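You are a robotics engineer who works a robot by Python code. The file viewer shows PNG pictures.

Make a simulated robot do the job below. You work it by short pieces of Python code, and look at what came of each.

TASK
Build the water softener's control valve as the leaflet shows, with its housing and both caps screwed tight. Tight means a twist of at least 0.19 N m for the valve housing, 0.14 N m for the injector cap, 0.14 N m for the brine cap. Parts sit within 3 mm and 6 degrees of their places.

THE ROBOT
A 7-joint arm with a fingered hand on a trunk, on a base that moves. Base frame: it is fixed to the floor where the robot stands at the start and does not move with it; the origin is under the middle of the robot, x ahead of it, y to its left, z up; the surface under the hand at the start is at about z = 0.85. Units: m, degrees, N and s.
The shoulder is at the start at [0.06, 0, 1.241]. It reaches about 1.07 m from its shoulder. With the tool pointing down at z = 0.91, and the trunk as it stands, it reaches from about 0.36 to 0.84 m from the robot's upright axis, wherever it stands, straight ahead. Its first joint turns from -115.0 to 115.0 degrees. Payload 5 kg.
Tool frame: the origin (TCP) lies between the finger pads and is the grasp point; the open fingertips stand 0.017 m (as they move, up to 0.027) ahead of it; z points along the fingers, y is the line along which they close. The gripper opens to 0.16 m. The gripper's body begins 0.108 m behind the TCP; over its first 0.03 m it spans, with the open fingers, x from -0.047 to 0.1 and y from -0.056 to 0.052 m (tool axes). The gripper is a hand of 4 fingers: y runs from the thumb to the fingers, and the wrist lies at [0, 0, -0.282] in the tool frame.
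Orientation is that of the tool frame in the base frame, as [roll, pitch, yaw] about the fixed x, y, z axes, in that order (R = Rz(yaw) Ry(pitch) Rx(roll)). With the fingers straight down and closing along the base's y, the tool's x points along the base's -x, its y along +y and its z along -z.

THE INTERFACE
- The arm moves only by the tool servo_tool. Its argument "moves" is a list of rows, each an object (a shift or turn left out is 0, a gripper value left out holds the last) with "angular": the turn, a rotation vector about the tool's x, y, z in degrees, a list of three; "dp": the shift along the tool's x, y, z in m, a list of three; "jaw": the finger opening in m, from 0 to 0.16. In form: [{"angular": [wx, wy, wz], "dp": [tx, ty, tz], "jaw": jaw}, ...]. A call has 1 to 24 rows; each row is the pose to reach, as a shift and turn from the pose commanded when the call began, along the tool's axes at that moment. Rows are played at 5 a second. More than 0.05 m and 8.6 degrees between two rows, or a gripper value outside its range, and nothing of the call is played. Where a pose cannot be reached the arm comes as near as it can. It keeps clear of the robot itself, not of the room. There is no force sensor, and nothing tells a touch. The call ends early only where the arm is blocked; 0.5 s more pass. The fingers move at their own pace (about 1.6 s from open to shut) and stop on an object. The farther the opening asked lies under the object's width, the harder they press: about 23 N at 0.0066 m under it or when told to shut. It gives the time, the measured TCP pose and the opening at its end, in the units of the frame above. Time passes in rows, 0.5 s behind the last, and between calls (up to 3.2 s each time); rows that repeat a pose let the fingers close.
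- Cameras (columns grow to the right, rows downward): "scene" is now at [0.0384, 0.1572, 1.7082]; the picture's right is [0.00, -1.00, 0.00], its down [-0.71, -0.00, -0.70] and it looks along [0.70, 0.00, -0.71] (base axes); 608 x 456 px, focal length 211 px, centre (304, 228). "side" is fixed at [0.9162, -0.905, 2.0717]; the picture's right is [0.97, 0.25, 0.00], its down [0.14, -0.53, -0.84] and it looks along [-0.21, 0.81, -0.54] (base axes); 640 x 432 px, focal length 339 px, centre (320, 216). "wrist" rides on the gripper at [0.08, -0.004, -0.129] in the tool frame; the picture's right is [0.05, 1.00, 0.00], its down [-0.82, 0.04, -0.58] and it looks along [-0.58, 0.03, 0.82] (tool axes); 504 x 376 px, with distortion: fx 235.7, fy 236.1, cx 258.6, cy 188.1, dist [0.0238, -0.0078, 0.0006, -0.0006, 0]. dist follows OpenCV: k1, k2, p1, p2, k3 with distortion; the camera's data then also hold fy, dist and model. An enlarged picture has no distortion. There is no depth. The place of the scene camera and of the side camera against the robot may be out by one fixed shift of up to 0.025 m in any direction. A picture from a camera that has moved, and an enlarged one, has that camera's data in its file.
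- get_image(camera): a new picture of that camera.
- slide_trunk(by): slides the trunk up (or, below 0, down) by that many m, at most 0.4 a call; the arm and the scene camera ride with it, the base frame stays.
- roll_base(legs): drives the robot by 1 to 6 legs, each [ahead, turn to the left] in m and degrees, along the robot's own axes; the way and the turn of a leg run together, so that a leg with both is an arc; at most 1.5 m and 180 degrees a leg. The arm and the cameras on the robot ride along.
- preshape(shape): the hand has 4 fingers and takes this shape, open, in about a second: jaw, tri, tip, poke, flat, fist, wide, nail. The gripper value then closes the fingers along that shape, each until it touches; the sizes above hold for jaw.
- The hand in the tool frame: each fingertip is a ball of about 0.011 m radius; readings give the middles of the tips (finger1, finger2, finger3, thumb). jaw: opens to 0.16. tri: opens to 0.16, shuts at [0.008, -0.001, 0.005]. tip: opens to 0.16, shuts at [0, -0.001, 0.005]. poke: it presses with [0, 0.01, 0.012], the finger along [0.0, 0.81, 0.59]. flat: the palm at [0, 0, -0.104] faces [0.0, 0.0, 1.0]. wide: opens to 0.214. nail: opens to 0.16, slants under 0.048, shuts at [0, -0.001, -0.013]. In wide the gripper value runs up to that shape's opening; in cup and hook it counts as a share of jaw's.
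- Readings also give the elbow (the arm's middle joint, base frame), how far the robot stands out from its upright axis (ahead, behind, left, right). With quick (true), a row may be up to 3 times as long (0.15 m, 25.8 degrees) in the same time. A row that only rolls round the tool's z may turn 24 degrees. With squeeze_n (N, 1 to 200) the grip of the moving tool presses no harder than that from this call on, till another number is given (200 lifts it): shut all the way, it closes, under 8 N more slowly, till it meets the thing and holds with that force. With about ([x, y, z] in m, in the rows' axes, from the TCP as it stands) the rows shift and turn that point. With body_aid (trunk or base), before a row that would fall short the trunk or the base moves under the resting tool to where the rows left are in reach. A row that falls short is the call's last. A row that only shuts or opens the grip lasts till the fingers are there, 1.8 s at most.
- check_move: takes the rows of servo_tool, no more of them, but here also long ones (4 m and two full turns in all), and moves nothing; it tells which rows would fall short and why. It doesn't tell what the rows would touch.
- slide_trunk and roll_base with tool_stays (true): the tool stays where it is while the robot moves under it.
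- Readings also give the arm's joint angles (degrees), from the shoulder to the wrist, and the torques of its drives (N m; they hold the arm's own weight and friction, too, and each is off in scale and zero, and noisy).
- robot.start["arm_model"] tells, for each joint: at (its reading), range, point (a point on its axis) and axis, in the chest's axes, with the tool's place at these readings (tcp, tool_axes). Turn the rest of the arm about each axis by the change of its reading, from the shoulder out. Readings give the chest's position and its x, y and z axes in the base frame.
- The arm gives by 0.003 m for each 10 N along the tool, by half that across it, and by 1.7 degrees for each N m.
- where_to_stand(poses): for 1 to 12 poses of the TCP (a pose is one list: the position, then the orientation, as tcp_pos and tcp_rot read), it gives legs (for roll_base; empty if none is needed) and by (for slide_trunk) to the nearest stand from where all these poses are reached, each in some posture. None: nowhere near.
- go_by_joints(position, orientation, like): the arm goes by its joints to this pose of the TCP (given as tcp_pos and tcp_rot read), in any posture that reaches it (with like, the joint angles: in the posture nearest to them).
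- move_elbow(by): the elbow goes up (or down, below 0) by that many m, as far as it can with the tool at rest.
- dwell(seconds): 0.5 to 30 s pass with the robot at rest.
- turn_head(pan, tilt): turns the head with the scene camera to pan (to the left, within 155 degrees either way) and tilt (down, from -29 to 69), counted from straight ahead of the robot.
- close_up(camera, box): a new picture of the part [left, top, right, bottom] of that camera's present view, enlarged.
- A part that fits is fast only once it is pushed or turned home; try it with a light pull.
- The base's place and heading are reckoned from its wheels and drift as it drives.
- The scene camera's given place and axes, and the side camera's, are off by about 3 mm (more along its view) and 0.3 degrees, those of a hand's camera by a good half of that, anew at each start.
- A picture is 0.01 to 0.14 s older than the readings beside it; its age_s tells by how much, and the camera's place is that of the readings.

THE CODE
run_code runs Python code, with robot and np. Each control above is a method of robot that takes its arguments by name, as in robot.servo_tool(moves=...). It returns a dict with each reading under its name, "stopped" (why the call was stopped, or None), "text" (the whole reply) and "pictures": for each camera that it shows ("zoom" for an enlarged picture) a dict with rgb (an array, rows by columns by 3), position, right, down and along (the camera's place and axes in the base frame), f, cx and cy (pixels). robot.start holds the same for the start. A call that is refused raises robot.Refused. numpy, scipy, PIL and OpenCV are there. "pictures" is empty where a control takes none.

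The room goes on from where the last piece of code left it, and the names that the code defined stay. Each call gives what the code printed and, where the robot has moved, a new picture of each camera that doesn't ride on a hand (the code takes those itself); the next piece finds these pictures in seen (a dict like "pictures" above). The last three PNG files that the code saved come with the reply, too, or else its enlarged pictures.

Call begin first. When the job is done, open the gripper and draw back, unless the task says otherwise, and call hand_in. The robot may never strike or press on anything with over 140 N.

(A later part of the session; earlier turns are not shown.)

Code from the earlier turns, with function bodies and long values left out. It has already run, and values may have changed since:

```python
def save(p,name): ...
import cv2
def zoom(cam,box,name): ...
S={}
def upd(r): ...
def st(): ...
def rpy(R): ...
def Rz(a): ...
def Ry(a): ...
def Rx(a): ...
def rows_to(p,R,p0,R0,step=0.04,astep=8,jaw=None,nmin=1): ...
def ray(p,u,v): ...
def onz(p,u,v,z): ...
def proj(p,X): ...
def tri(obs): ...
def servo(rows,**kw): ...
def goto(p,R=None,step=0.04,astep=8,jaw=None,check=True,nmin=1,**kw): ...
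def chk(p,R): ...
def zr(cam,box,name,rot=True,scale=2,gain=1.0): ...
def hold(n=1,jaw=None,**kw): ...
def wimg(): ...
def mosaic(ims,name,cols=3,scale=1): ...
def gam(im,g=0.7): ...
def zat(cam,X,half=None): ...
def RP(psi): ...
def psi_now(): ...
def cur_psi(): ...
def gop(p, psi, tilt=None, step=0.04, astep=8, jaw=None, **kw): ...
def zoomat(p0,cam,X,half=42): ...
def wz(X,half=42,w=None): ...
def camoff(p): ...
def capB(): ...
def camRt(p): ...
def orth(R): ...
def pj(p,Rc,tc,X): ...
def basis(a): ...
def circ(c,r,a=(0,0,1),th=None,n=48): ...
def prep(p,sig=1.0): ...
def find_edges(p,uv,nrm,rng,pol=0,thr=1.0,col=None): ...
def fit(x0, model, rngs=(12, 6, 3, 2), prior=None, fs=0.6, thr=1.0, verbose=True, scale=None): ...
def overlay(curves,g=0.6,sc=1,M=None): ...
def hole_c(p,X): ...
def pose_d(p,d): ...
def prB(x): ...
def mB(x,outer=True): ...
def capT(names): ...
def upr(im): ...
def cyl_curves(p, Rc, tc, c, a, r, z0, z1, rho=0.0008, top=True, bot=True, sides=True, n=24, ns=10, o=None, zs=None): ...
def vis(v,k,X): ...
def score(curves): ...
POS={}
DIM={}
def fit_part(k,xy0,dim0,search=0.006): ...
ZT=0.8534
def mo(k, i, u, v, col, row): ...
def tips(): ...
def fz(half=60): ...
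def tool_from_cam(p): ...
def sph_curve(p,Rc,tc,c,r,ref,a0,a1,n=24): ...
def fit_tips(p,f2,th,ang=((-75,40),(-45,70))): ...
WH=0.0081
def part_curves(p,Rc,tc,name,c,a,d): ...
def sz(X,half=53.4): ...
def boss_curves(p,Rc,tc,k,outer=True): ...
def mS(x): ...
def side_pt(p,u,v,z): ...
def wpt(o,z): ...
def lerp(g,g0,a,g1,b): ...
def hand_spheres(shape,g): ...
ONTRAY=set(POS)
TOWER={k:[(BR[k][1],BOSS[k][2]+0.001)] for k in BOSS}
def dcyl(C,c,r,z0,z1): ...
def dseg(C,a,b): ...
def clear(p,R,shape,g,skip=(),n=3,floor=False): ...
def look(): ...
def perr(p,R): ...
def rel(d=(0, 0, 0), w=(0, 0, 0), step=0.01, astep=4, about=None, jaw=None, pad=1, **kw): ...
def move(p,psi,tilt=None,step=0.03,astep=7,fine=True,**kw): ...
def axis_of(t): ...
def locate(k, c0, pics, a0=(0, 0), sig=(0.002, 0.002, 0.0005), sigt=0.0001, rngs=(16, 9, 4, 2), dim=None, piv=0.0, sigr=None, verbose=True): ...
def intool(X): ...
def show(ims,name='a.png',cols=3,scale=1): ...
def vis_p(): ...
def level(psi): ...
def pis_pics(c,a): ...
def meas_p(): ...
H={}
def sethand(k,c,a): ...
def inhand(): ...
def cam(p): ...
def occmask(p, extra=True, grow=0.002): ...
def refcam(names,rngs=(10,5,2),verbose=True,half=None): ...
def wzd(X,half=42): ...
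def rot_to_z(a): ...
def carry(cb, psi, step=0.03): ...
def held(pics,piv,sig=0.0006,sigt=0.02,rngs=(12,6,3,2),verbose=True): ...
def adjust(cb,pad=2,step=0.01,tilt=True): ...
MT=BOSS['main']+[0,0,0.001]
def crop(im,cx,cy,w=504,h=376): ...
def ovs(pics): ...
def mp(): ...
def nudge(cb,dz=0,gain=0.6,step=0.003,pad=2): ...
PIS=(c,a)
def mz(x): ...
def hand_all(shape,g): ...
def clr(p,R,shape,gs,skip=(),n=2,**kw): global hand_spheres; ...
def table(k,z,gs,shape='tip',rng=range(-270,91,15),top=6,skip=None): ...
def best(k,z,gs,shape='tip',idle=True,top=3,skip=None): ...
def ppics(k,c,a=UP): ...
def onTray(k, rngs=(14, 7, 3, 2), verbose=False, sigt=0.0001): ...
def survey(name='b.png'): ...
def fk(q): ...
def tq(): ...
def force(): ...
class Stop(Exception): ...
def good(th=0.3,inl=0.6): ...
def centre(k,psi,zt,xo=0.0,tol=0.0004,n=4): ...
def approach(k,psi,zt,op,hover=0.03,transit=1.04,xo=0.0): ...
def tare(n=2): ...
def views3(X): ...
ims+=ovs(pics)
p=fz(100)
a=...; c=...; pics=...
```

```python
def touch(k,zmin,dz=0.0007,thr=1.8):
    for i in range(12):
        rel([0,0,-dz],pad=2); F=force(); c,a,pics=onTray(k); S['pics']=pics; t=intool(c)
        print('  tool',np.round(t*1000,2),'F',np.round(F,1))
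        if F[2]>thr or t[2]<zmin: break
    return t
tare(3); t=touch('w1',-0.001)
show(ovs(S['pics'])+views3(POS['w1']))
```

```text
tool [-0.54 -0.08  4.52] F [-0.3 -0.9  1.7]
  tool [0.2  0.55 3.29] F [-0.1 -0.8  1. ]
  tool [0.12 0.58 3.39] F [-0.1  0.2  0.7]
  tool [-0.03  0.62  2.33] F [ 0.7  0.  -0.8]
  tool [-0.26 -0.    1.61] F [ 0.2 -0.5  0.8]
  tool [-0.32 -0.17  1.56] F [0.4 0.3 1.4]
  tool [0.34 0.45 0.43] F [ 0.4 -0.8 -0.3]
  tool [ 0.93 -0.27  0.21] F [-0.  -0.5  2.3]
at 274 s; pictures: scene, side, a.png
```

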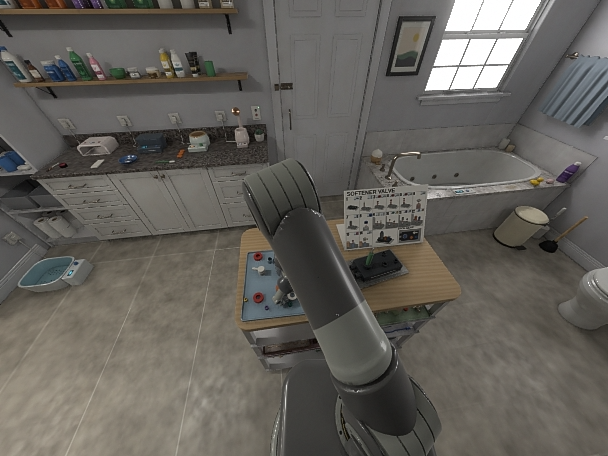

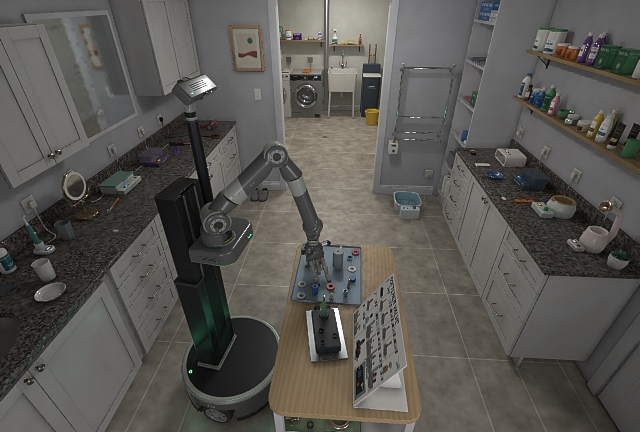

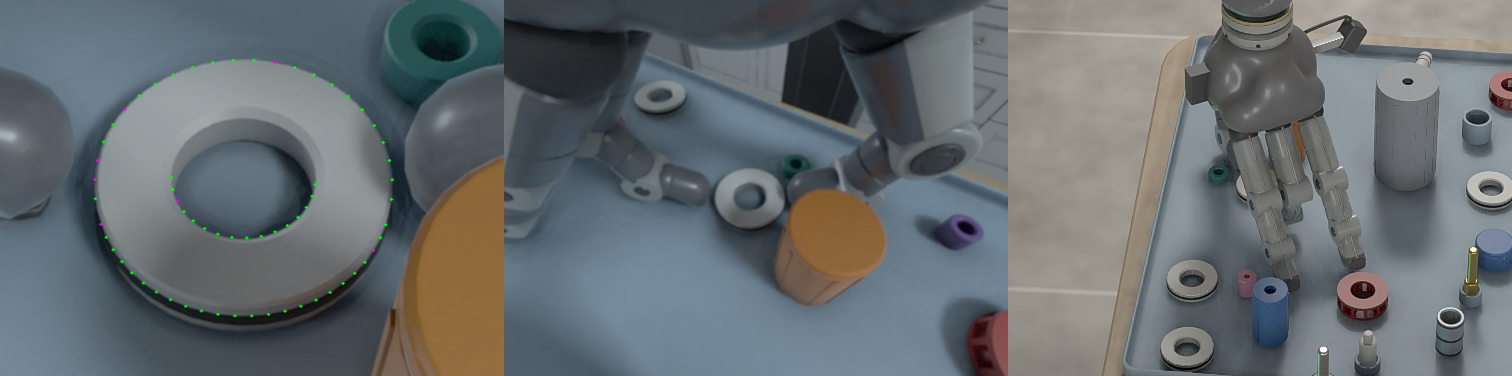

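```python
rel([0,0,0.0006],pad=2); print(force())
hold(4,jaw=0.028,squeeze_n=5); print(tips(),force()); hold(3); print(tips(),force()); look()
c,a,pics=onTray('w1',verbose=True,sigt=0.03); print(intool(c)); ims=ovs(pics); sethand('w1',c,a)
rel([0,0,0.006],step=0.003,pad=3); print(tips(),force())
c,a=inhand(); pics=ppics('w1',c); c,a=held(pics,0.006,sig=0.0015,sigt=0.05); print(H); ims+=ovs(pics)
show(ims+views3(POS['w1'])[:1])
```

```text
[-0.4751  0.0206  1.799 ]
gap 0.0370 f2 [-0.0004  0.0275 -0.0136] th [-0.0001 -0.0292 -0.0133] idle [0.1123 0.1139] [ 2.1295 -1.2128  7.7575]
gap 0.0368 f2 [-0.0004  0.0275 -0.0136] th [-0.0001 -0.0292 -0.0133] idle [0.1107 0.1125] [ 3.0992 -2.344   6.4898]
w1 c [0.5438 0.3799 0.8539] tilt [1.11 1.42] dr 0.00 q [0.25 0.5  0.7 ] sd [0.24 0.37 0.45] [0.8  1.35]
[ 0.0004 -0.0009  0.0029]
gap 0.0350 f2 [-0.0004  0.0276 -0.0126] th [-0.0001 -0.0292 -0.0133] idle [0.1066 0.1089] [ 1.6488 -0.9215  2.9611]
w1 c [0.5435 0.3808 0.8599] tilt [-2.27  3.37] dr -0.02 q [0.65 0.29 0.98] sd [0.19 0.17 0.41] [0.39 0.39]
{'k': 'w1', 'c': array([0.0003, 0.0002, 0.0018]), 'a': array([ 0.0107, -0.0599, -0.9981])}
at 278 s; pictures: scene, side, a.png
```

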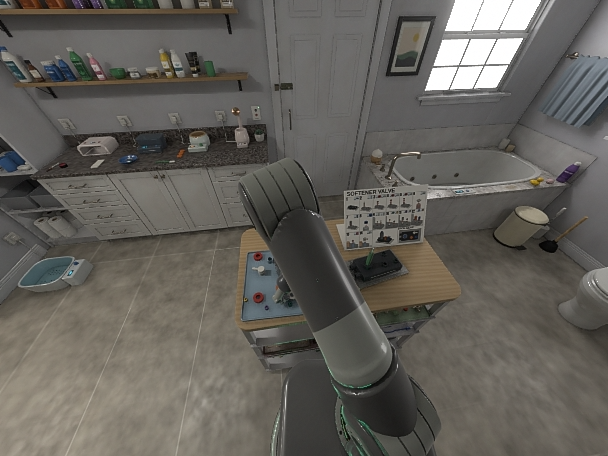

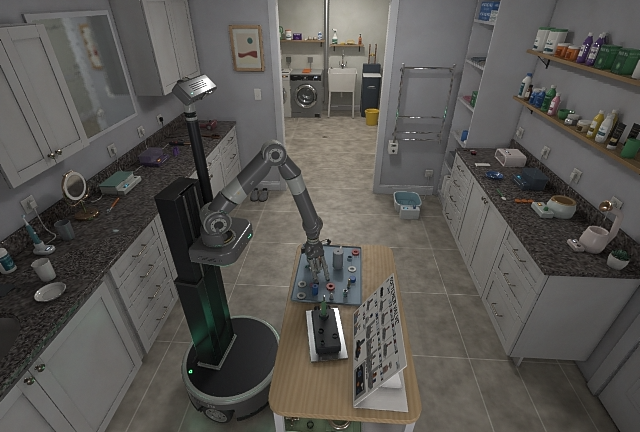

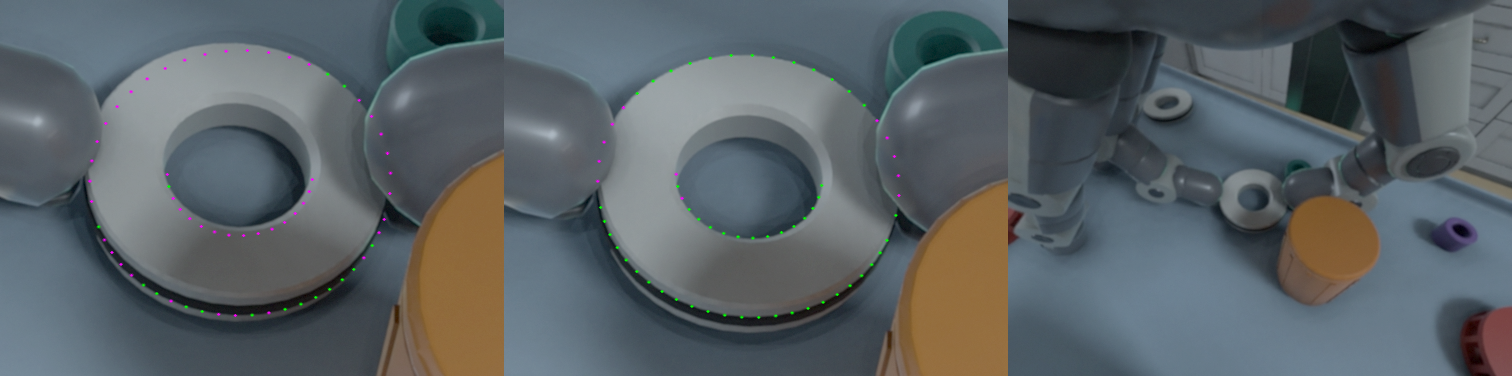

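```python
def mh(piv=0.004,side=False,**kw):
    c,a=inhand(); pics=ppics(H['k'],c,a)
    if side: pics.append(sz(c))
    c,a=held(pics,piv,**kw); S['pics']=pics
    print('   hand c',np.round(H['c']*1000,2),'a',np.round(np.degrees(H['a'][:2]),2),tips()); return c,a
rel([0,0,0.02],step=0.005,pad=2); mh(sig=0.001,sigt=0.05); ims=ovs(S['pics'])
hold(12); look(); mh(sig=0.001,sigt=0.05); ims+=ovs(S['pics'])
rel([0,0,0.04],step=0.008,pad=2); mh(sig=0.001,sigt=0.05); ims+=ovs(S['pics'])
show(ims)
```

```text
w1 c [0.5431 0.3819 0.877 ] tilt [-1.82  2.99] dr -0.03 q [0.61 0.31 0.98] sd [0.19 0.17 0.41] [0.41 0.42]
   hand c [0.38 0.2  1.77] a [ 0.68 -3.47] gap 0.0350 f2 [-0.0004  0.0276 -0.0126] th [-0.0001 -0.0292 -0.0133] idle [0.1014 0.1077]
w1 c [0.5433 0.3816 0.8767] tilt [-2.56  3.64] dr -0.03 q [0.62 0.23 1.  ] sd [0.19 0.17 0.4 ] [0.38 0.4 ]
   hand c [0.37 0.4  1.98] a [ 0.52 -4.43] gap 0.0348 f2 [-0.0004  0.0276 -0.0126] th [-0.0001 -0.0292 -0.0133] idle [0.1015 0.1096]
w1 c [0.5445 0.3813 0.9164] tilt [-2.9   3.61] dr -0.02 q [0.55 0.14 0.89] sd [0.19 0.17 0.4 ] [0.4 0.4]
   hand c [0.5  0.44 1.89] a [ 0.14 -4.58] gap 0.0348 f2 [-0.0004  0.0276 -0.0126] th [-0.0001 -0.0292 -0.0133] idle [0.1015 0.1096]
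at 284 s; pictures: scene, side, a.png
```

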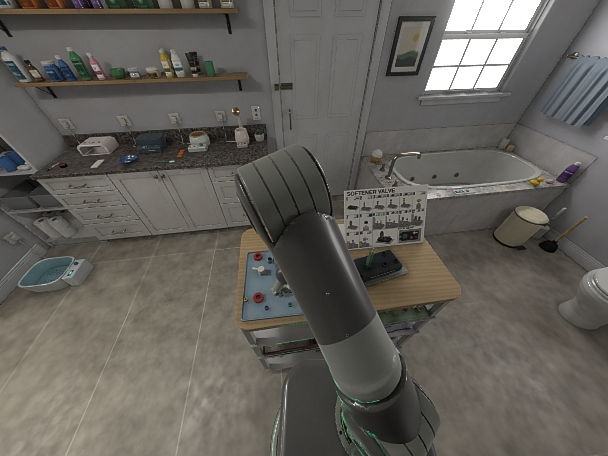

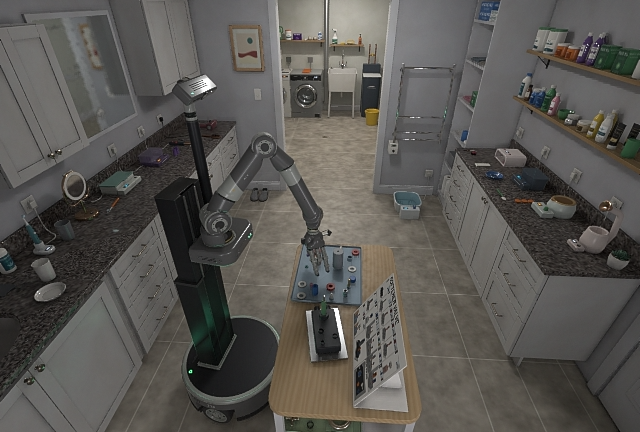

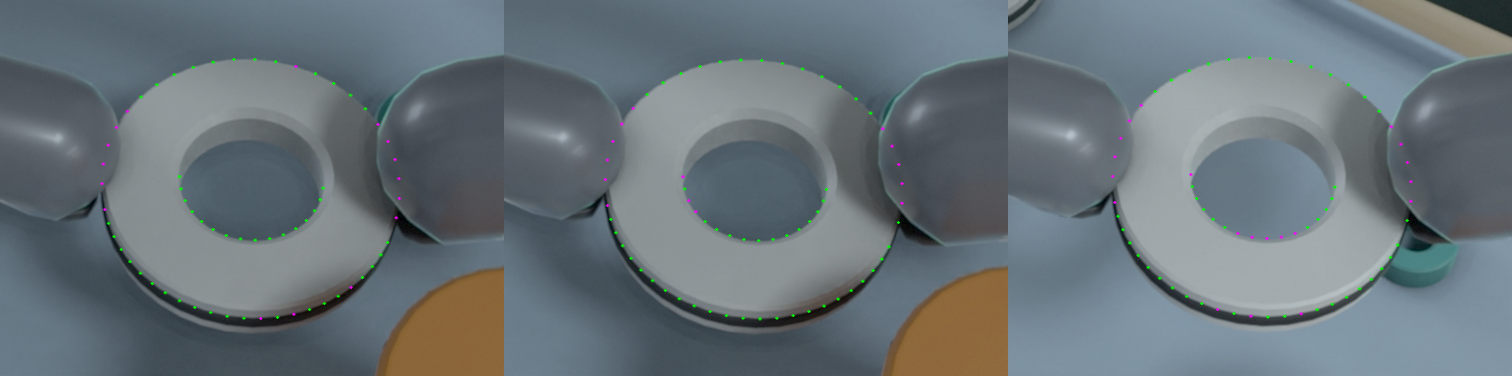

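```python
ONTRAY.discard('w1')
def axis_at(z): return PIS[0]+PIS[1]*(z-PIS[0][2])/PIS[1][2]
def mpis(z0,side=True,verbose=True):
    global PIS
    S['pin_bot']=False; S['pin_z0']=z0-PIS[0][2]
    pics=[wzd(axis_at(0.995),70)]+([sz(axis_at(0.98))] if side else [])
    for p in pics: p['occ']=occmask(p,True,0.001)
    c,a=locate('piston',PIS[0],pics,a0=PIS[1][:2]/PIS[1][2],sigt=0.015,piv=0.01,sig=(0.0003,0.0003,0.0003),verbose=verbose); PIS=(c,a); return pics
rel([0,0,0.13],step=0.02)
carry([0.62,0.25,1.06],-60); carry(axis_at(1.05),0); 
mh(sig=0.001,sigt=0.05)
carry(axis_at(1.028),0,step=0.01)
refcam(['inj','brine','drain']); pics=mpis(0.92); ims=ovs(pics)
c,a=mh(side=True,sig=0.001,sigt=0.03); ims+=ovs(S['pics']); print((axis_at(c[2])-c)*1000)
show(ims+S['ovr'][:2])
```

```text
at [0.6213 0.2499 1.0629] err [-1.3 -0.5 -1. ] [ 0.42 -0.01 -0.11] q [-22.1, 23.2, -17.0, 110.8, -10.2, 60.2, -42.0]
at [0.6819 0.0533 1.051 ] err [-2.1 -0.4  0.9] [0.16 0.09 0.05] q [7.1, 28.6, -7.0, 103.0, -16.4, 55.8, -115.1]
w1 c [0.6814 0.0539 1.0486] tilt [-0.35  0.93] dr -0.03 q [0.51 0.21 0.93] sd [0.27 0.05 0.43] [0.45 0.4 ]
   hand c [0.46 0.76 2.34] a [ 0.4 -3.8] gap 0.0346 f2 [-0.0004  0.0276 -0.0126] th [-0.0001 -0.0292 -0.0133] idle [0.0984 0.1096]
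at [0.6776 0.0534 1.0319] err [ 2.2 -0.9 -1.5] [-0.08 -0.3   0.03] q [8.4, 30.4, -6.3, 103.4, -15.0, 53.9, -115.6]
ref ['inj', 'brine', 'drain'] [ 0.04  0.23 -0.75  0.12  0.56  0.05] q [0.62 0.15 0.89]
piston c [0.6796 0.0526 0.8956] tilt [-0.04  0.05] dr 0.01 q [0.33 0.22 0.96] sd [0.24 0.18 0.28] [0.23 0.21]
w1 c [0.6774 0.0542 1.0288] tilt [-0.48  0.24] dr -0.01 q [0.37 0.37 0.88] sd [0.16 0.06 0.27] [0.39 0.47]
   hand c [0.26 0.68 2.37] a [ 1.19 -3.46] gap 0.0346 f2 [-0.0004  0.0276 -0.0126] th [-0.0001 -0.0292 -0.0133] idle [0.0984 0.1096]
[ 2.1986 -1.465   0.    ]
at 293 s; pictures: scene, side, a.png
```

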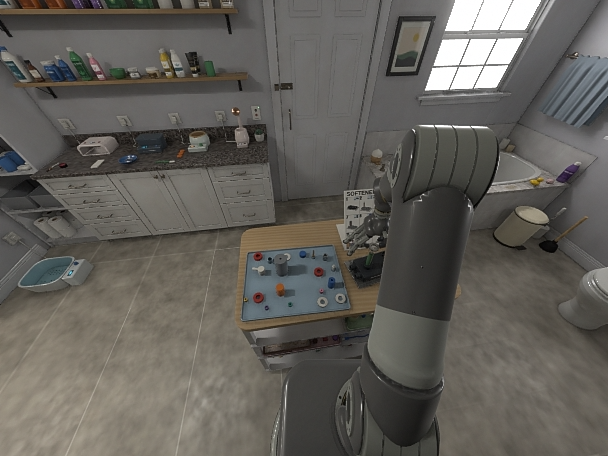

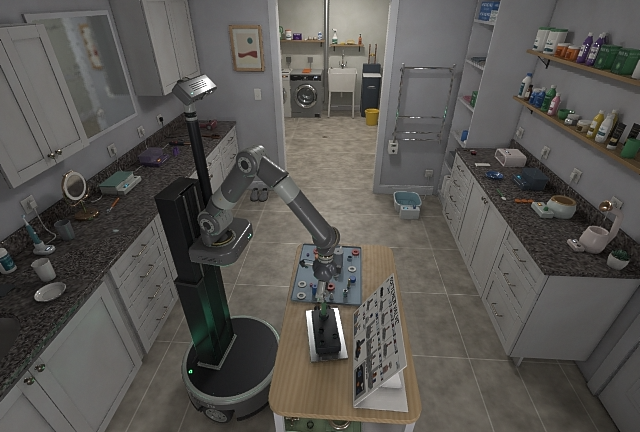

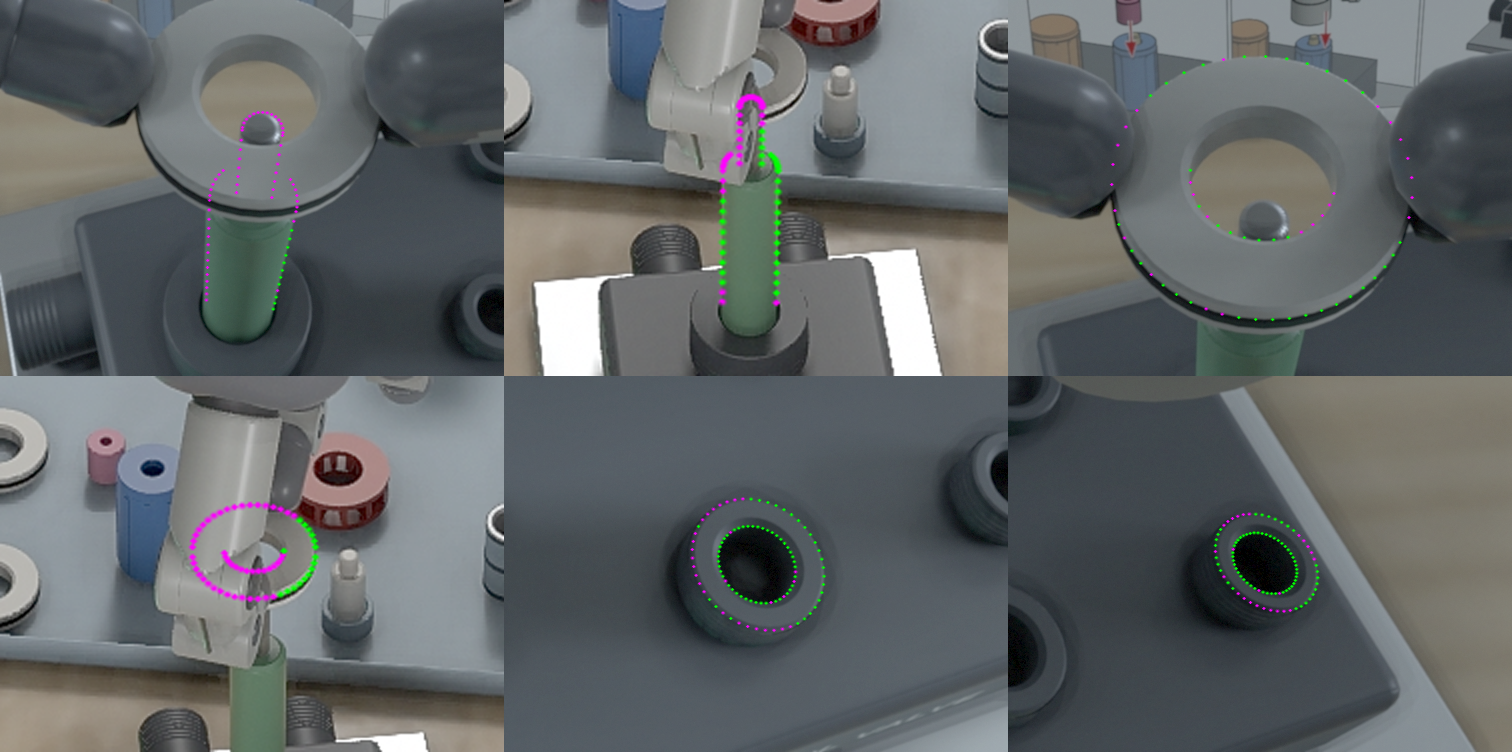

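```python
OCC=[]   # (point, axis, radius, z0, z1) of posts that stick up through the held part
def held(pics,piv,sig=0.0006,sigt=0.02,rngs=(12,6,3,2),verbose=True):
    c,a=inhand()
    for p in pics:
        m=occmask(p,False,0.0 if p['cam']=='wrist' else 0.002).astype(np.uint8); Rc,tc=cam(p)
        ztop=c[2]+DIM[H['k']][1]
        for (pc,pa,r,z0,z1) in OCC:
            if z1>ztop:
                P=np.vstack([circ(pc+pa*(z-pc[2])/pa[2],r,pa,n=24)[0] for z in(max(z0,ztop+0.001),z1)])
                cv2.fillConvexPoly(m,cv2.convexHull(pj(p,Rc,tc,P).astype(np.int32)),1)
        p['occ']=m>0
    c,a=locate(H['k'],c,pics,a0=a[:2]/a[2],sigt=sigt,piv=piv,sig=(sig,)*3,rngs=rngs,verbose=verbose); sethand(H['k'],c,a); return c,a
def status(axf,refs,side=True,piv=0.004,**kw):
    refcam(refs,verbose=False); qr=S['q']; h0=(H['c'].copy(),H['a'].copy())
    c,a=inhand(); pics=ppics(H['k'],c,a)
    if side: pics.append(sz(c))
    c,a=held(pics,piv,verbose=False,**kw); S['pics']=pics
    e=axf(c[2])-c; slip=np.linalg.norm(H['c']+piv*H['a']-h0[0]-piv*h0[1]); rot=np.degrees(np.linalg.norm(H['a']-h0[1])); F=force()
    print('z %.4f e'%c[2],np.round(e[:2]*1000,2),'tilt',np.round(np.degrees(a[:2]),1),'hand',np.round(H['c']*1000,1),np.round(np.degrees(H['a'][:2]),1),'F',np.round(F,1),'q',np.round(S['q'],2),np.round(qr,2))
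    return c,a,e,slip,rot,F
def down_to(z,axf,refs,maxstep=0.012,gain=0.7,tol=None,side=True,rowstep=0.004,fmax=4,**kw):
    for i in range(14):
        c,a=inhand(); e=axf(c[2])-c; dz=float(np.clip(z-c[2],-maxstep,maxstep))
        if abs(z-c[2])<0.0008 and (tol is None or np.linalg.norm(e[:2])<tol): return True
        w=rot_to_z(a); 
        if np.linalg.norm(w)>1.0: rel([e[0]*gain,e[1]*gain,dz],w*0.8,about=H['c'],step=rowstep,pad=2)
        else: rel([e[0]*gain,e[1]*gain,dz*(0.8 if abs(dz)<0.003 else 1)],step=rowstep,pad=2)
        c,a,e,slip,rot,F=status(axf,refs,side,**kw); good(0.15,0.55)
        if slip>0.0015 or rot>3.5: raise Stop('slip %.1f mm %.1f deg'%(slip*1000,rot))
        if F[2]>fmax: raise Stop('force')
    raise Stop('no convergence')
def set_pis_occ(): OCC[:]=[(PIS[0],PIS[1],0.0108,0.9,0.9895),(PIS[0],PIS[1],0.005,0.9,1.0205)]
set_pis_occ(); tare(3); RB=['inj','brine','drain']
try:
    down_to(0.9915,axis_at,RB,tol=0.0005); ims=ovs(S['pics'])
    down_to(0.978,axis_at,RB,maxstep=0.005); ims+=ovs(S['pics'])
except Stop as e: print('STOP',e); ims=ovs(S['pics'])
show(ims,cols=2)
```

```text
z 1.0162 e [-0.17 -0.62] tilt [-0.5  0.1] hand [0.3 0.7 2.4] [ 1.2 -3.6] F [0.2 0.1 0.4] q [0.36 0.41 0.86] [0.57 0.13 0.95]
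z 1.0043 e [0.73 0.42] tilt [-0.5  0.4] hand [0.3 0.6 2.3] [ 1.2 -3.3] F [0.8 0.2 0.1] q [0.38 0.33 0.87] [0.56 0.13 0.93]
z 0.9920 e [-0.27  0.43] tilt [-0.3  0.8] hand [0.3 0.6 2.3] [ 1.1 -3. ] F [ 0.7 -0.3 -1.4] q [0.39 0.39 0.89] [0.56 0.15 0.93]
z 0.9921 e [-0.36  0.43] tilt [-0.4  0.6] hand [0.3 0.6 2.2] [ 1.2 -3.2] F [ 0.7 -0.5 -1.2] q [0.38 0.4  0.87] [0.55 0.16 0.95]
z 0.9912 e [0.81 0.38] tilt [ 0.2 -0.2] hand [0.4 0.8 2.5] [ 0.5 -3.9] F [ 0.9 -0.5 -1.5] q [0.38 0.27 0.9 ] [0.58 0.13 0.93]
z 0.9917 e [-0.3  -0.68] tilt [ 0.4 -0.3] hand [0.5 0.8 2.3] [ 0.3 -4.1] F [1.2 0.2 0.3] q [0.38 0.23 0.87] [0.56 0.11 0.93]
z 0.9918 e [0.59 0.27] tilt [ 0.3 -0.6] hand [0.4 0.8 2.4] [ 0.4 -4.3] F [ 1.   0.1 -1.5] q [0.36 0.19 0.96] [0.56 0.11 0.96]
z 0.9917 e [ 0.29 -0.31] tilt [ 0.3 -0.6] hand [0.3 0.8 2.5] [ 0.5 -4.2] F [ 0.   0.7 -0.4] q [0.38 0.23 0.87] [0.56 0.15 0.95]
z 0.9862 e [ 0.2  -0.09] tilt [ 0.2 -0.5] hand [0.4 0.8 2.5] [ 0.5 -4.2] F [ 1.5  0.1 -1. ] q [0.39 0.21 0.98] [0.57 0.14 0.92]
z 0.9814 e [ 0.05 -0.24] tilt [ 0.2 -0.8] hand [0.4 0.9 2.3] [ 0.4 -4.5] F [ 1.1 -0.3 -0.3] q [0.26 0.16 0.95] [0.55 0.12 0.96]
z 0.9771 e [ 0.1  -0.34] tilt [ 0.2 -0.8] hand [0.3 0.9 2.5] [ 0.5 -4.4] F [ 1.1  0.1 -2.7] q [0.3  0.24 0.9 ] [0.57 0.14 0.93]
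z 0.9776 e [-0.26 -0.22] tilt [ 0.3 -0.4] hand [0.4 0.8 2.5] [ 0.4 -4.1] F [ 0.9 -0.5 -1.6] q [0.28 0.13 0.89] [0.57 0.17 0.93]
at 304 s; pictures: scene, side, a.png
```

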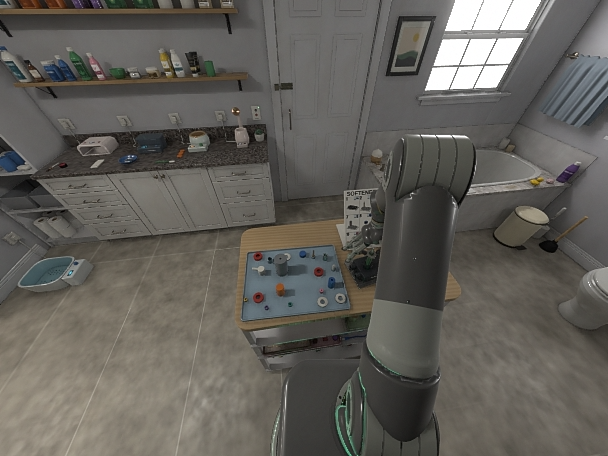

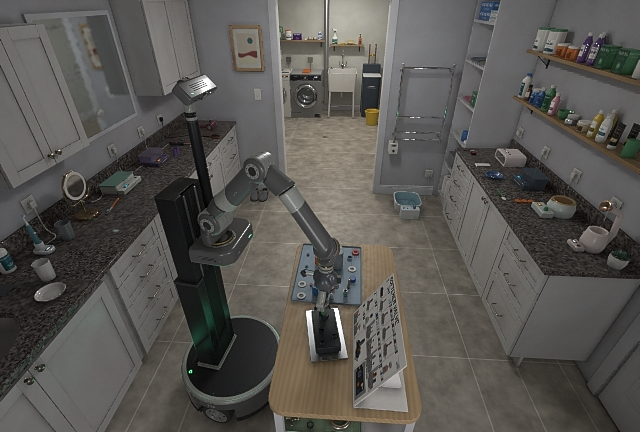

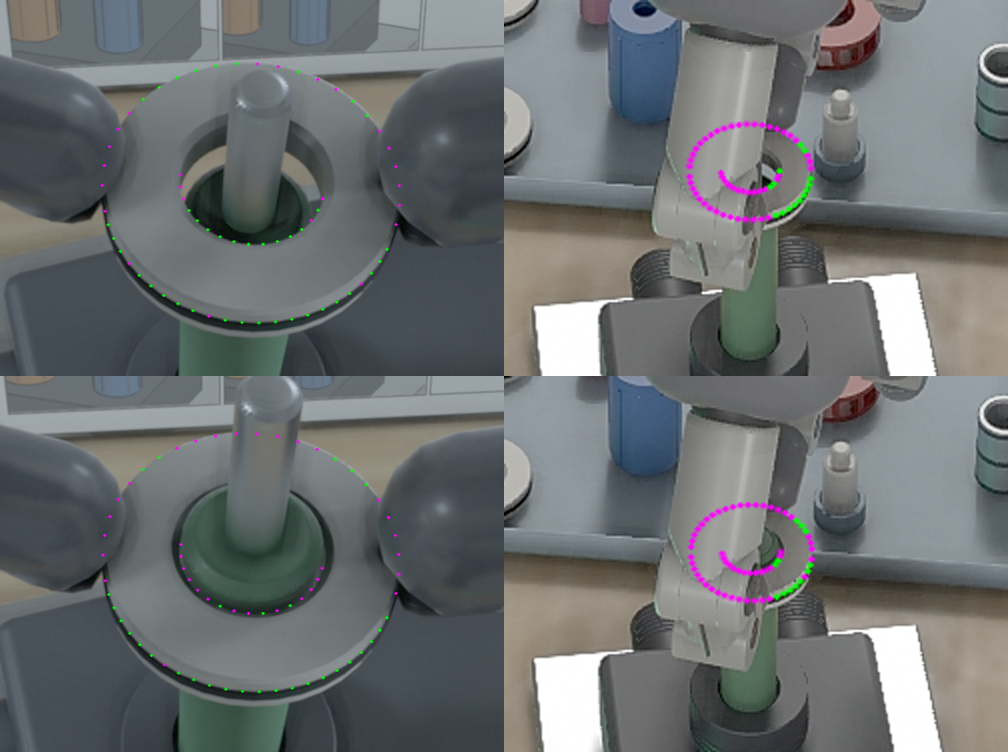

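```python
def stackfit(k,z,verbose=True):
    c0=axis_at(z); pics=[wzd(c0+[0,0,0.004],48),sz(c0)]
    for p in pics:
        m=occmask(p,False,0.001).astype(np.uint8); Rc,tc=cam(p)
        for (pc,pa,r,z0,z1) in OCC:
            if z1>z+DIM[k][1]:
                P=np.vstack([circ(pc+pa*(zz-pc[2])/pa[2],r,pa,n=24)[0] for zz in(z+DIM[k][1]+0.001,z1)])
                cv2.fillConvexPoly(m,cv2.convexHull(pj(p,Rc,tc,P).astype(np.int32)),1)
        p['occ']=m>0
    c,a=locate(k,c0,pics,sig=(0.0006,0.0006,0.002),sigt=0.02,rngs=(10,5,2),verbose=verbose); S['pics']=pics; return c,a
try:
    down_to(0.925,axis_at,RB,maxstep=0.012,side=False); ims=ovs(S['pics'])
    hold(3,jaw=0.047,squeeze_n=200); hold(2); H.clear(); print(tips())
    rel([0,0,0.03],step=0.008); ims.append(upr(gam(wz(MT,70)['rgb']))); rel([0,0,0.095],step=0.015)
    refcam(RB); mpis(0.93); set_pis_occ(); stackfit('w1',0.9146); ims+=ovs(S['pics'])
except Stop as e: print('STOP',e); ims=ovs(S['pics'])
show(ims,cols=2)
```

```text
z 0.9659 e [-0.9  -0.01] tilt [ 0.5 -0.3] hand [0.4 0.8 2.5] [ 0.1 -4. ] F [ 0.5  0.  -0.5] q [0.39 0.15 1.  ] [0.56 0.14 0.93]
z 0.9546 e [-0.05  0.02] tilt [ 0.3 -0.3] hand [0.4 0.8 2.6] [ 0.3 -3.9] F [ 1.4 -0.5 -1.5] q [0.42 0.22 0.94] [0.58 0.16 0.93]
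z 0.9428 e [0.3  0.14] tilt [0.  0.3] hand [0.4 0.7 2.5] [ 0.6 -3.4] F [ 1.6 -0.2 -2.9] q [0.41 0.27 0.94] [0.55 0.18 0.96]
z 0.9298 e [-0.25  0.02] tilt [0.2 0.5] hand [0.4 0.7 2.5] [ 0.6 -3.2] F [ 2.7 -0.1 -2.7] q [0.4  0.16 0.88] [0.44 0.2  0.97]
z 0.9262 e [-0.31 -0.08] tilt [-0.4  0.4] hand [0.3 0.7 2.2] [ 1.1 -3.2] F [ 2.4 -0.6 -2.9] q [0.35 0.17 0.93] [0.45 0.17 0.94]
z 0.9249 e [-0.38 -0.08] tilt [-0.4  0.5] hand [0.4 0.7 2.1] [ 1.1 -3.2] F [ 2.  -0.2 -3.8] q [0.38 0.2  0.93] [0.45 0.21 0.96]
gap 0.0472 f2 [ 0.      0.0343 -0.0107] th [-0.0004 -0.0366 -0.0146] idle [0.1238 0.1228]
ref ['inj', 'brine', 'drain'] [ 0.42  0.82 -0.32 -0.17  0.66  0.36] q [0.57 0.15 0.94]
piston c [0.6796 0.0527 0.8956] tilt [-0.11  0.18] dr 0.07 q [0.71 0.39 0.77] sd [0.22 0.15 0.25] [0.16 0.09]
w1 c [0.6791 0.0533 0.9149] tilt [-0.51  0.05] dr 0.04 q [0.54 0.28 0.95] sd [0.13 0.09 0.24] [0.68 0.67]
at 316 s; pictures: scene, side, a.png
```

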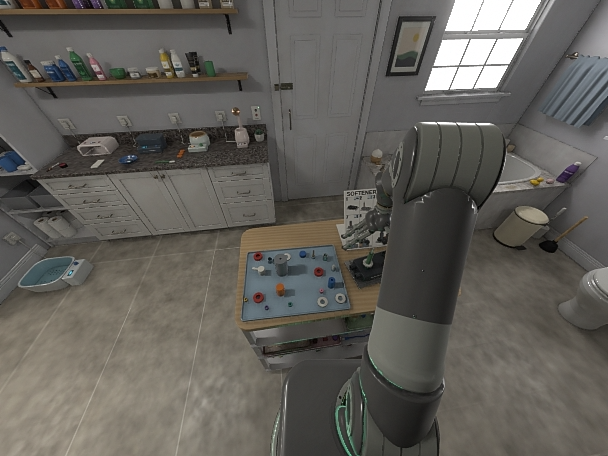

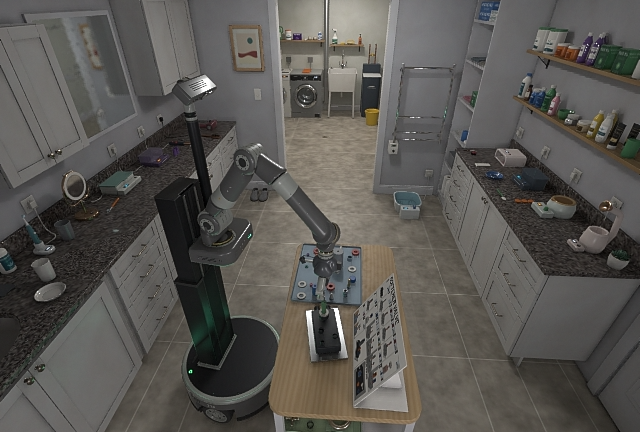

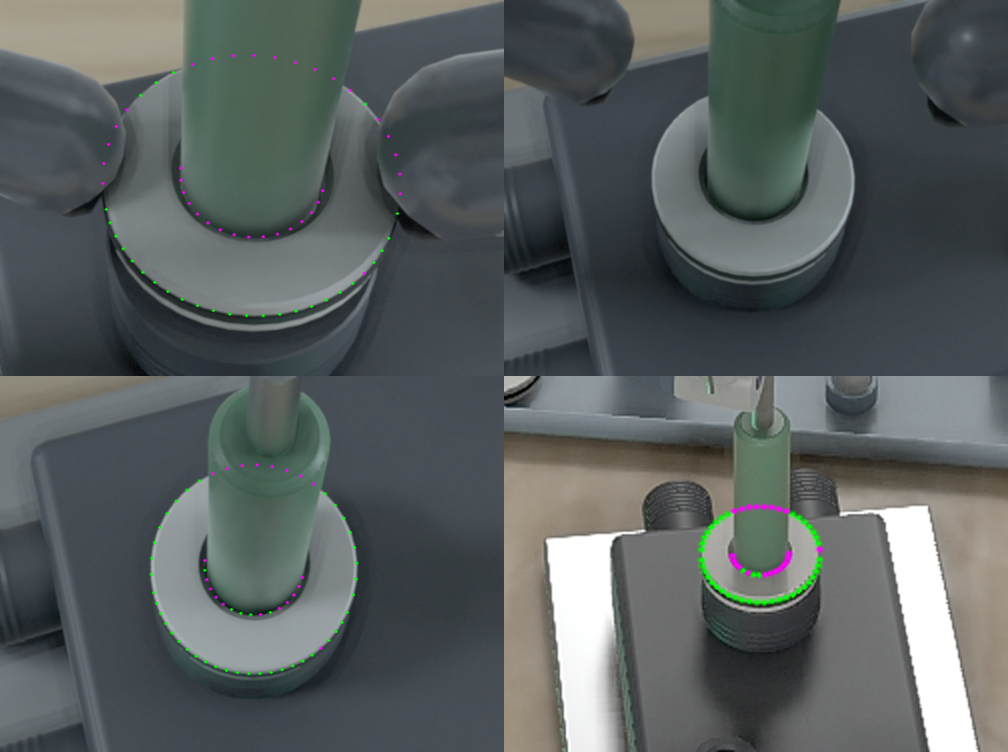

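```python
STK=0.9148+WH
TOWER['main']=[(0.0216,STK),(0.0098,0.989),(0.004,1.0195)]
for k in ['red1','red2','red3']:
    best(k,ZT+0.020,[0.052,0.036],top=2)
for k in ['w2','w3','w4']:
    best(k,ZT+0.020,[0.052,0.036],top=-2)
```

```text
red1 tip idle-in -205: 2 rim/f3in | -120: 4 house/f30 | -10: 3 yel/f20
red2 tip idle-in -145: 5 rim/f20 | 30: 5 rim/f20
red3 tip idle-in -20: 5 house/f10 | -5: 5 throat/th1 | 50: 11 screen/th1
w2 tip idle-in -210: 11 rim/th0 | -170: -1 brass/f30 | -135: 1 knob/f3in | -50: 4 rim/f1in | -25: 5 red2/f1in | -10: -2 red2/f1in
w3 tip idle-in -225: 0 rim/f20 | -205: 3 rim/f1in | -165: 2 rim/f3in | -15: 9 teal/f1in | 0: 10 w4/th0 | 35: 11 w4/th0 | 70: -2 bluecap/th1
w4 tip idle-in -105: 2 rim/th0 | -90: 0 rim/th0 | 75: 3 rim/th0 | 85: 2 rim/f20
at 316 s; pictures: none, as the robot has not moved
```

```python
def shape(sh,op):
    if S['r']['shape']!=sh:
        assert S['p'][2]>1.03
        upd(robot.preshape(shape=sh))
    hold(2,jaw=op,squeeze_n=200)
def grab(k,pre,sq,cl,piv,lift=0.006):
    if pre: hold(2,jaw=pre)
    hold(4,jaw=cl,squeeze_n=sq); hold(3); print('closed',tips(),np.round(force(),1)); look()
    c,a,pics=onTray(k,sigt=0.03); S['g_ims']=ovs(pics); sethand(k,c,a); print('  on tray: hand',np.round(H['c']*1000,1),np.round(np.degrees(H['a'][:2]),1),np.round(S['q'],2))
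    OCC.clear()
    rel([0,0,lift],step=0.003,pad=3); mh(piv,sig=0.0015,sigt=0.05,rngs=(20,10,5,2)); S['g_ims']+=ovs(S['pics'])
try:
    move([0.66,0.25,1.06],30,fine=False); shape('tip',0.052)
    approach('red3',50,0.0202,0.052)
    grab('red3',0.047,6,0.026,0.012)
    show(S['g_ims']+views3(POS['red3'])[:1])
except Stop as e: print('STOP',e); show(ovs(S['pics'])+views3(POS['red3']))
```

```text
at [0.6611 0.249  1.0611] err [-1.1  1.  -1.1] [-0.12 -0.05  0.08] q [-3.1, 24.6, 3.4, 107.5, -16.6, 56.0, -125.6]
at [0.6613 0.2715 1.0395] err [-0.5 -2.   0.5] [-0.07 -0.22 -0.13] q [-1.6, 27.2, 8.1, 107.3, -19.2, 53.7, -140.0]
high [ 0.4  0.2 -0.5] [0.64 0.13 0.98]
at [0.6606 0.2703 0.9032] err [ 0.2 -0.8  0.4] [-0.11  0.05 -0.04] q [-3.5, 41.6, 5.8, 108.3, -16.5, 35.2, -132.8]
hover [-0.2 -0.6 -0.2] [0.79 0.22 0.95]
 e [ 0.69  0.82 -5.66] lev [-0.04  0.26 -0.09] q [0.79 0.28 0.88] F [-0.5 -0.3 -0.4]
 e [ 0.55  0.53 -0.66] lev [ 0.02  0.1  -0.05] q [0.76 0.23 0.97] F [0.2 0.5 0.1]
 e [-0.42 -0.55 -0.62] lev [-0.04  0.03 -0.03] q [0.85 0.22 0.96] F [-0.2  0.3  0.5]
 e [-0.55  0.49  0.46] lev [0.   0.13 0.02] q [0.84 0.31 0.94] F [-0.1  0.6 -0.4]
closed gap 0.0386 f2 [-0.0002  0.029   0.0051] th [-0.0004 -0.0319  0.0034] idle [0.1089 0.0961] [ 0.  -0.   0.3]
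  on tray: hand [-0.2  0.2 19.6] [ 0.3 -0.5] [0.68 0.15 0.94]
red3 c [0.6618 0.2695 0.8584] tilt [-1.27 -0.79] dr -0.02 q [0.61 0.38 0.8 ] sd [0.14 0.18 0.38] [0.37 0.44]
   hand c [-1.22  0.04 20.88] a [1.38 0.41] gap 0.0386 f2 [-0.0002  0.029   0.0051] th [-0.0004 -0.0319  0.0034] idle [0.1089 0.0961]
at 335 s; pictures: scene, side, a.png
```

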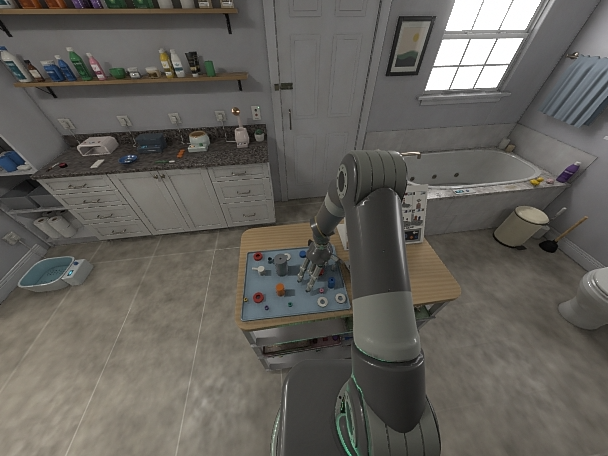

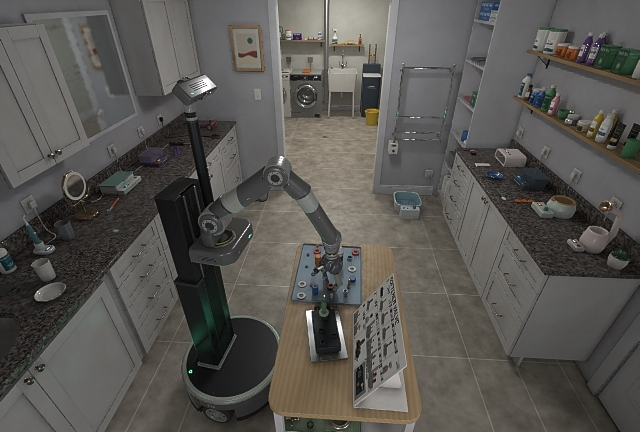

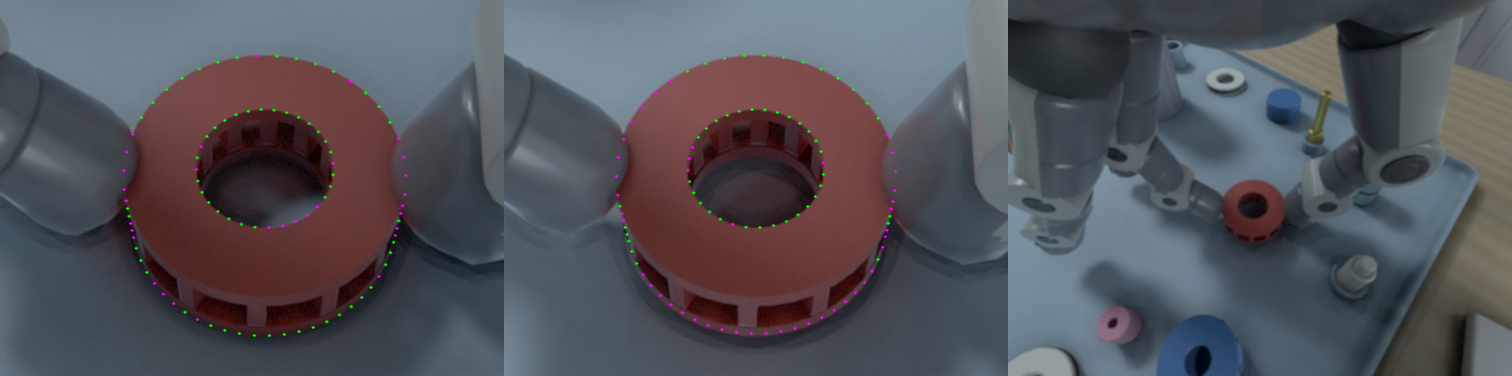

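```python
COL={'red':(-0.82,0.41,0.41),'pis':(0.5,-0.8,0.3),'pur':(-0.3,0.8,-0.5),'tea':(0.8,-0.5,-0.3),'pin':(-0.75,0.65,0.1),'yel':(-0.5,-0.3,0.8),'ora':(-0.75,0.05,0.7),'blu':(0.7,0.05,-0.75),'kno':(0.7,0.05,-0.75),'bra':(-0.5,-0.3,0.8)}
_pc2=part_curves
def part_curves(p,Rc,tc,name,c,a,d):
    out=_pc2(p,Rc,tc,name,c,a,d); col=COL.get(name[:3])
    if col is not None:
        for i,cv in enumerate(out):
            if not cv[5] and not(name=='piston' and i>=len(out)-3): out[i]=cv[:5]+({'col':col,'thr':0.8},)
    return out
def ring_on(k,zrel,piv,side=True):
    ONTRAY.discard(k)
    rel([0,0,0.05],step=0.008); mh(piv,sig=0.001,sigt=0.05); rel([0,0,1.06-inhand()[0][2]],step=0.02)
    carry(axis_at(1.055),0); mh(piv,sig=0.001,sigt=0.05)
    carry(axis_at(1.028),0,step=0.01)
    refcam(RB); mpis(STK+0.004); set_pis_occ(); tare(2)
    c,a,e,_,_,_=status(axis_at,RB,piv=piv,sig=0.001,sigt=0.03)
    if np.linalg.norm(e)>0.005: raise Stop('off')
    down_to(0.9915,axis_at,RB,tol=0.0007,piv=piv); S['r_ims']=ovs(S['pics'])
    down_to(0.978,axis_at,RB,maxstep=0.005,piv=piv,side=False); S['r_ims']+=ovs(S['pics'])
    tare(2)
    if zrel<0.977: down_to(zrel,axis_at,RB,maxstep=0.014,side=False,piv=piv); S['r_ims']+=ovs(S['pics'])
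def ring_off(k):
    global STK
    hold(3,jaw=0.047 if S['r']['shape']=='nail' else 0.052,squeeze_n=200); hold(2); H.clear()
    rel([0,0,0.02],step=0.006); rel([0,0,1.05-S['p'][2]],step=0.015)
    refcam(RB); mpis(STK+DIM[k][1]+0.004); set_pis_occ(); c,a=stackfit(k,STK); S['r_ims']+=ovs(S['pics'])
    print('expected z',STK); STK+=DIM[k][1]; TOWER['main'][0]=(0.0216,STK)
try:
    mh(0.012,sig=0.0015,sigt=0.05); ims=ovs(S['pics'])
    ring_on('red3',STK+0.003,0.012); ring_off('red3'); show(ims+S['r_ims'],cols=4,scale=0.9)
except Stop as e: print('STOP',e); show(ovs(S['pics'])+views3(S['p']))
```

```text
red3 c [0.6623 0.2701 0.8574] tilt [-1.71 -1.53] dr -0.02 q [0.61 0.49 0.73] sd [0.13 0.17 0.36] [0.4  0.45]
   hand c [-2.01  0.1  21.84] a [2.23 0.26] gap 0.0386 f2 [-0.0002  0.029   0.0051] th [-0.0004 -0.0319  0.0034] idle [0.1089 0.0961]
red3 c [0.6617 0.2682 0.9099] tilt [-0.13 -0.95] dr 0.02 q [0.61 0.22 0.91] sd [0.12 0.15 0.28] [0.59 0.59]
   hand c [-0.69  0.26 20.21] a [ 0.77 -0.59] gap 0.0386 f2 [-0.0002  0.029   0.0051] th [-0.0004 -0.0319  0.0034] idle [0.1089 0.0961]
at [0.6791 0.0497 1.0755] err [-0.2  3.5 -0.3] [ 0.34 -0.14  0.08] q [10.9, 27.2, -5.3, 100.5, -15.1, 62.0, -121.2]
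red3 c [0.6791 0.0496 1.0557] tilt [0.78 0.4 ] dr -0.00 q [0.54 0.23 0.96] sd [0.18 0.06 0.29] [0.62 0.54]
   hand c [-0.35  0.18 19.78] a [ 0.13 -0.53] gap 0.0386 f2 [-0.0002  0.029   0.0051] th [-0.0004 -0.0319  0.0034] idle [0.1089 0.0961]
at [0.6781 0.0559 1.0493] err [ 1.  -2.8 -1.5] [-0.03  0.16  0.13] q [9.8, 28.9, -6.4, 102.7, -11.5, 56.5, -120.7]
ref ['inj', 'brine', 'drain'] [ 0.79 -0.66 -0.37 -0.33  0.23 -0.69] q [0.66 0.16 0.93]
piston c [0.6795 0.0527 0.8956] tilt [-0.04  0.34] dr 0.01 q [0.38 0.24 0.94] sd [0.24 0.25 0.27] [0.22 0.29]
z 1.0294 e [ 0.1  -1.81] tilt [-0.8  0.4] hand [-0.3  0.2 19.6] [ 0.7 -0.1] F [0.1 0.2 0. ] q [0.45 0.32 0.83] [0.68 0.16 0.95]
z 1.0171 e [ 0.25 -0.63] tilt [-0.6  0.2] hand [-0.3  0.2 19.7] [ 0.6 -0.3] F [-0.3 -0.2 -0.4] q [0.42 0.33 0.87] [0.58 0.13 0.92]
z 1.0050 e [-0.22 -0.11] tilt [-0.5  0.1] hand [-0.3  0.2 19.7] [ 0.5 -0.4] F [ 0.3 -0.7 -0.7] q [0.42 0.37 0.77] [0.54 0.13 0.9 ]
z 0.9921 e [ 0.37 -0.2 ] tilt [0.  0.1] hand [-0.2  0.2 19.6] [ 0.  -0.4] F [ 0.6 -0.6 -0.8] q [0.45 0.33 0.83] [0.55 0.12 0.93]
z 0.9872 e [-0.54 -0.3 ] tilt [ 0.2 -0. ] hand [-0.2  0.2 19.7] [-0.2 -0.6] F [ 0.2 -0.6 -0.6] q [0.58 0.23 0.91] [0.55 0.13 0.94]
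z 0.9820 e [-0.16 -0.16] tilt [-0.2 -0. ] hand [-0.4  0.2 19.8] [ 0.2 -0.5] F [ 0.4 -0.4 -0.3] q [0.59 0.21 0.91] [0.56 0.13 0.93]
z 0.9791 e [-0.1  -0.13] tilt [-0.5 -0. ] hand [-0.5  0.2 19.9] [ 0.4 -0.4] F [ 1.2 -0.1 -0.2] q [0.64 0.26 0.92] [0.56 0.16 0.91]
z 0.9773 e [-0.32 -0.26] tilt [-0.5  0. ] hand [-0.5  0.3 19.9] [ 0.4 -0.5] F [ 0.7 -0.5 -1.1] q [0.62 0.2  0.86] [0.54 0.15 0.96]
z 0.9632 e [-0.75  0.13] tilt [-0.7 -0.3] hand [-0.6  0.2 20.1] [ 0.7 -0.8] F [ 0.3 -0.5 -0.8] q [0.4  0.15 0.89] [0.57 0.15 0.94]
z 0.9496 e [0.35 0.19] tilt [-0.7  0. ] hand [-0.6  0.2 20.1] [ 0.7 -0.4] F [ 0.2 -0.1 -0.4] q [0.47 0.13 0.86] [0.56 0.15 0.94]
z 0.9352 e [ 1.01 -1.36] tilt [-0.7  0.3] hand [-0.5  0.1 19.9] [0.7 0. ] F [-0.3 -0.2  1.4] q [0.47 0.2  0.93] [0.19 0.58 0.71]
z 0.9253 e [-1.03  0.33] tilt [-0.8  0.5] hand [-0.3  0.3 19.8] [0.7 0. ] F [ 0.9 -0.3 -1.9] q [0.32 0.39 0.79] [0.55 0.15 0.97]
ref ['inj', 'brine', 'drain'] [ 0.06 -0.12 -0.18 -0.01  0.34 -0.43] q [0.6  0.16 0.91]
piston c [0.6795 0.0522 0.8956] tilt [-0.02  0.43] dr 0.03 q [0.58 0.29 0.84] sd [0.24 0.17 0.26] [0.16 0.1 ]
red3 c [0.6797 0.0527 0.9234] tilt [-0.38 -0.36] dr 0.00 q [0.53 0.38 0.9 ] sd [0.13 0.08 0.25] [0.9  0.58]
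expected z 0.9228999999999999
at 361 s; pictures: scene, side, a.png
```

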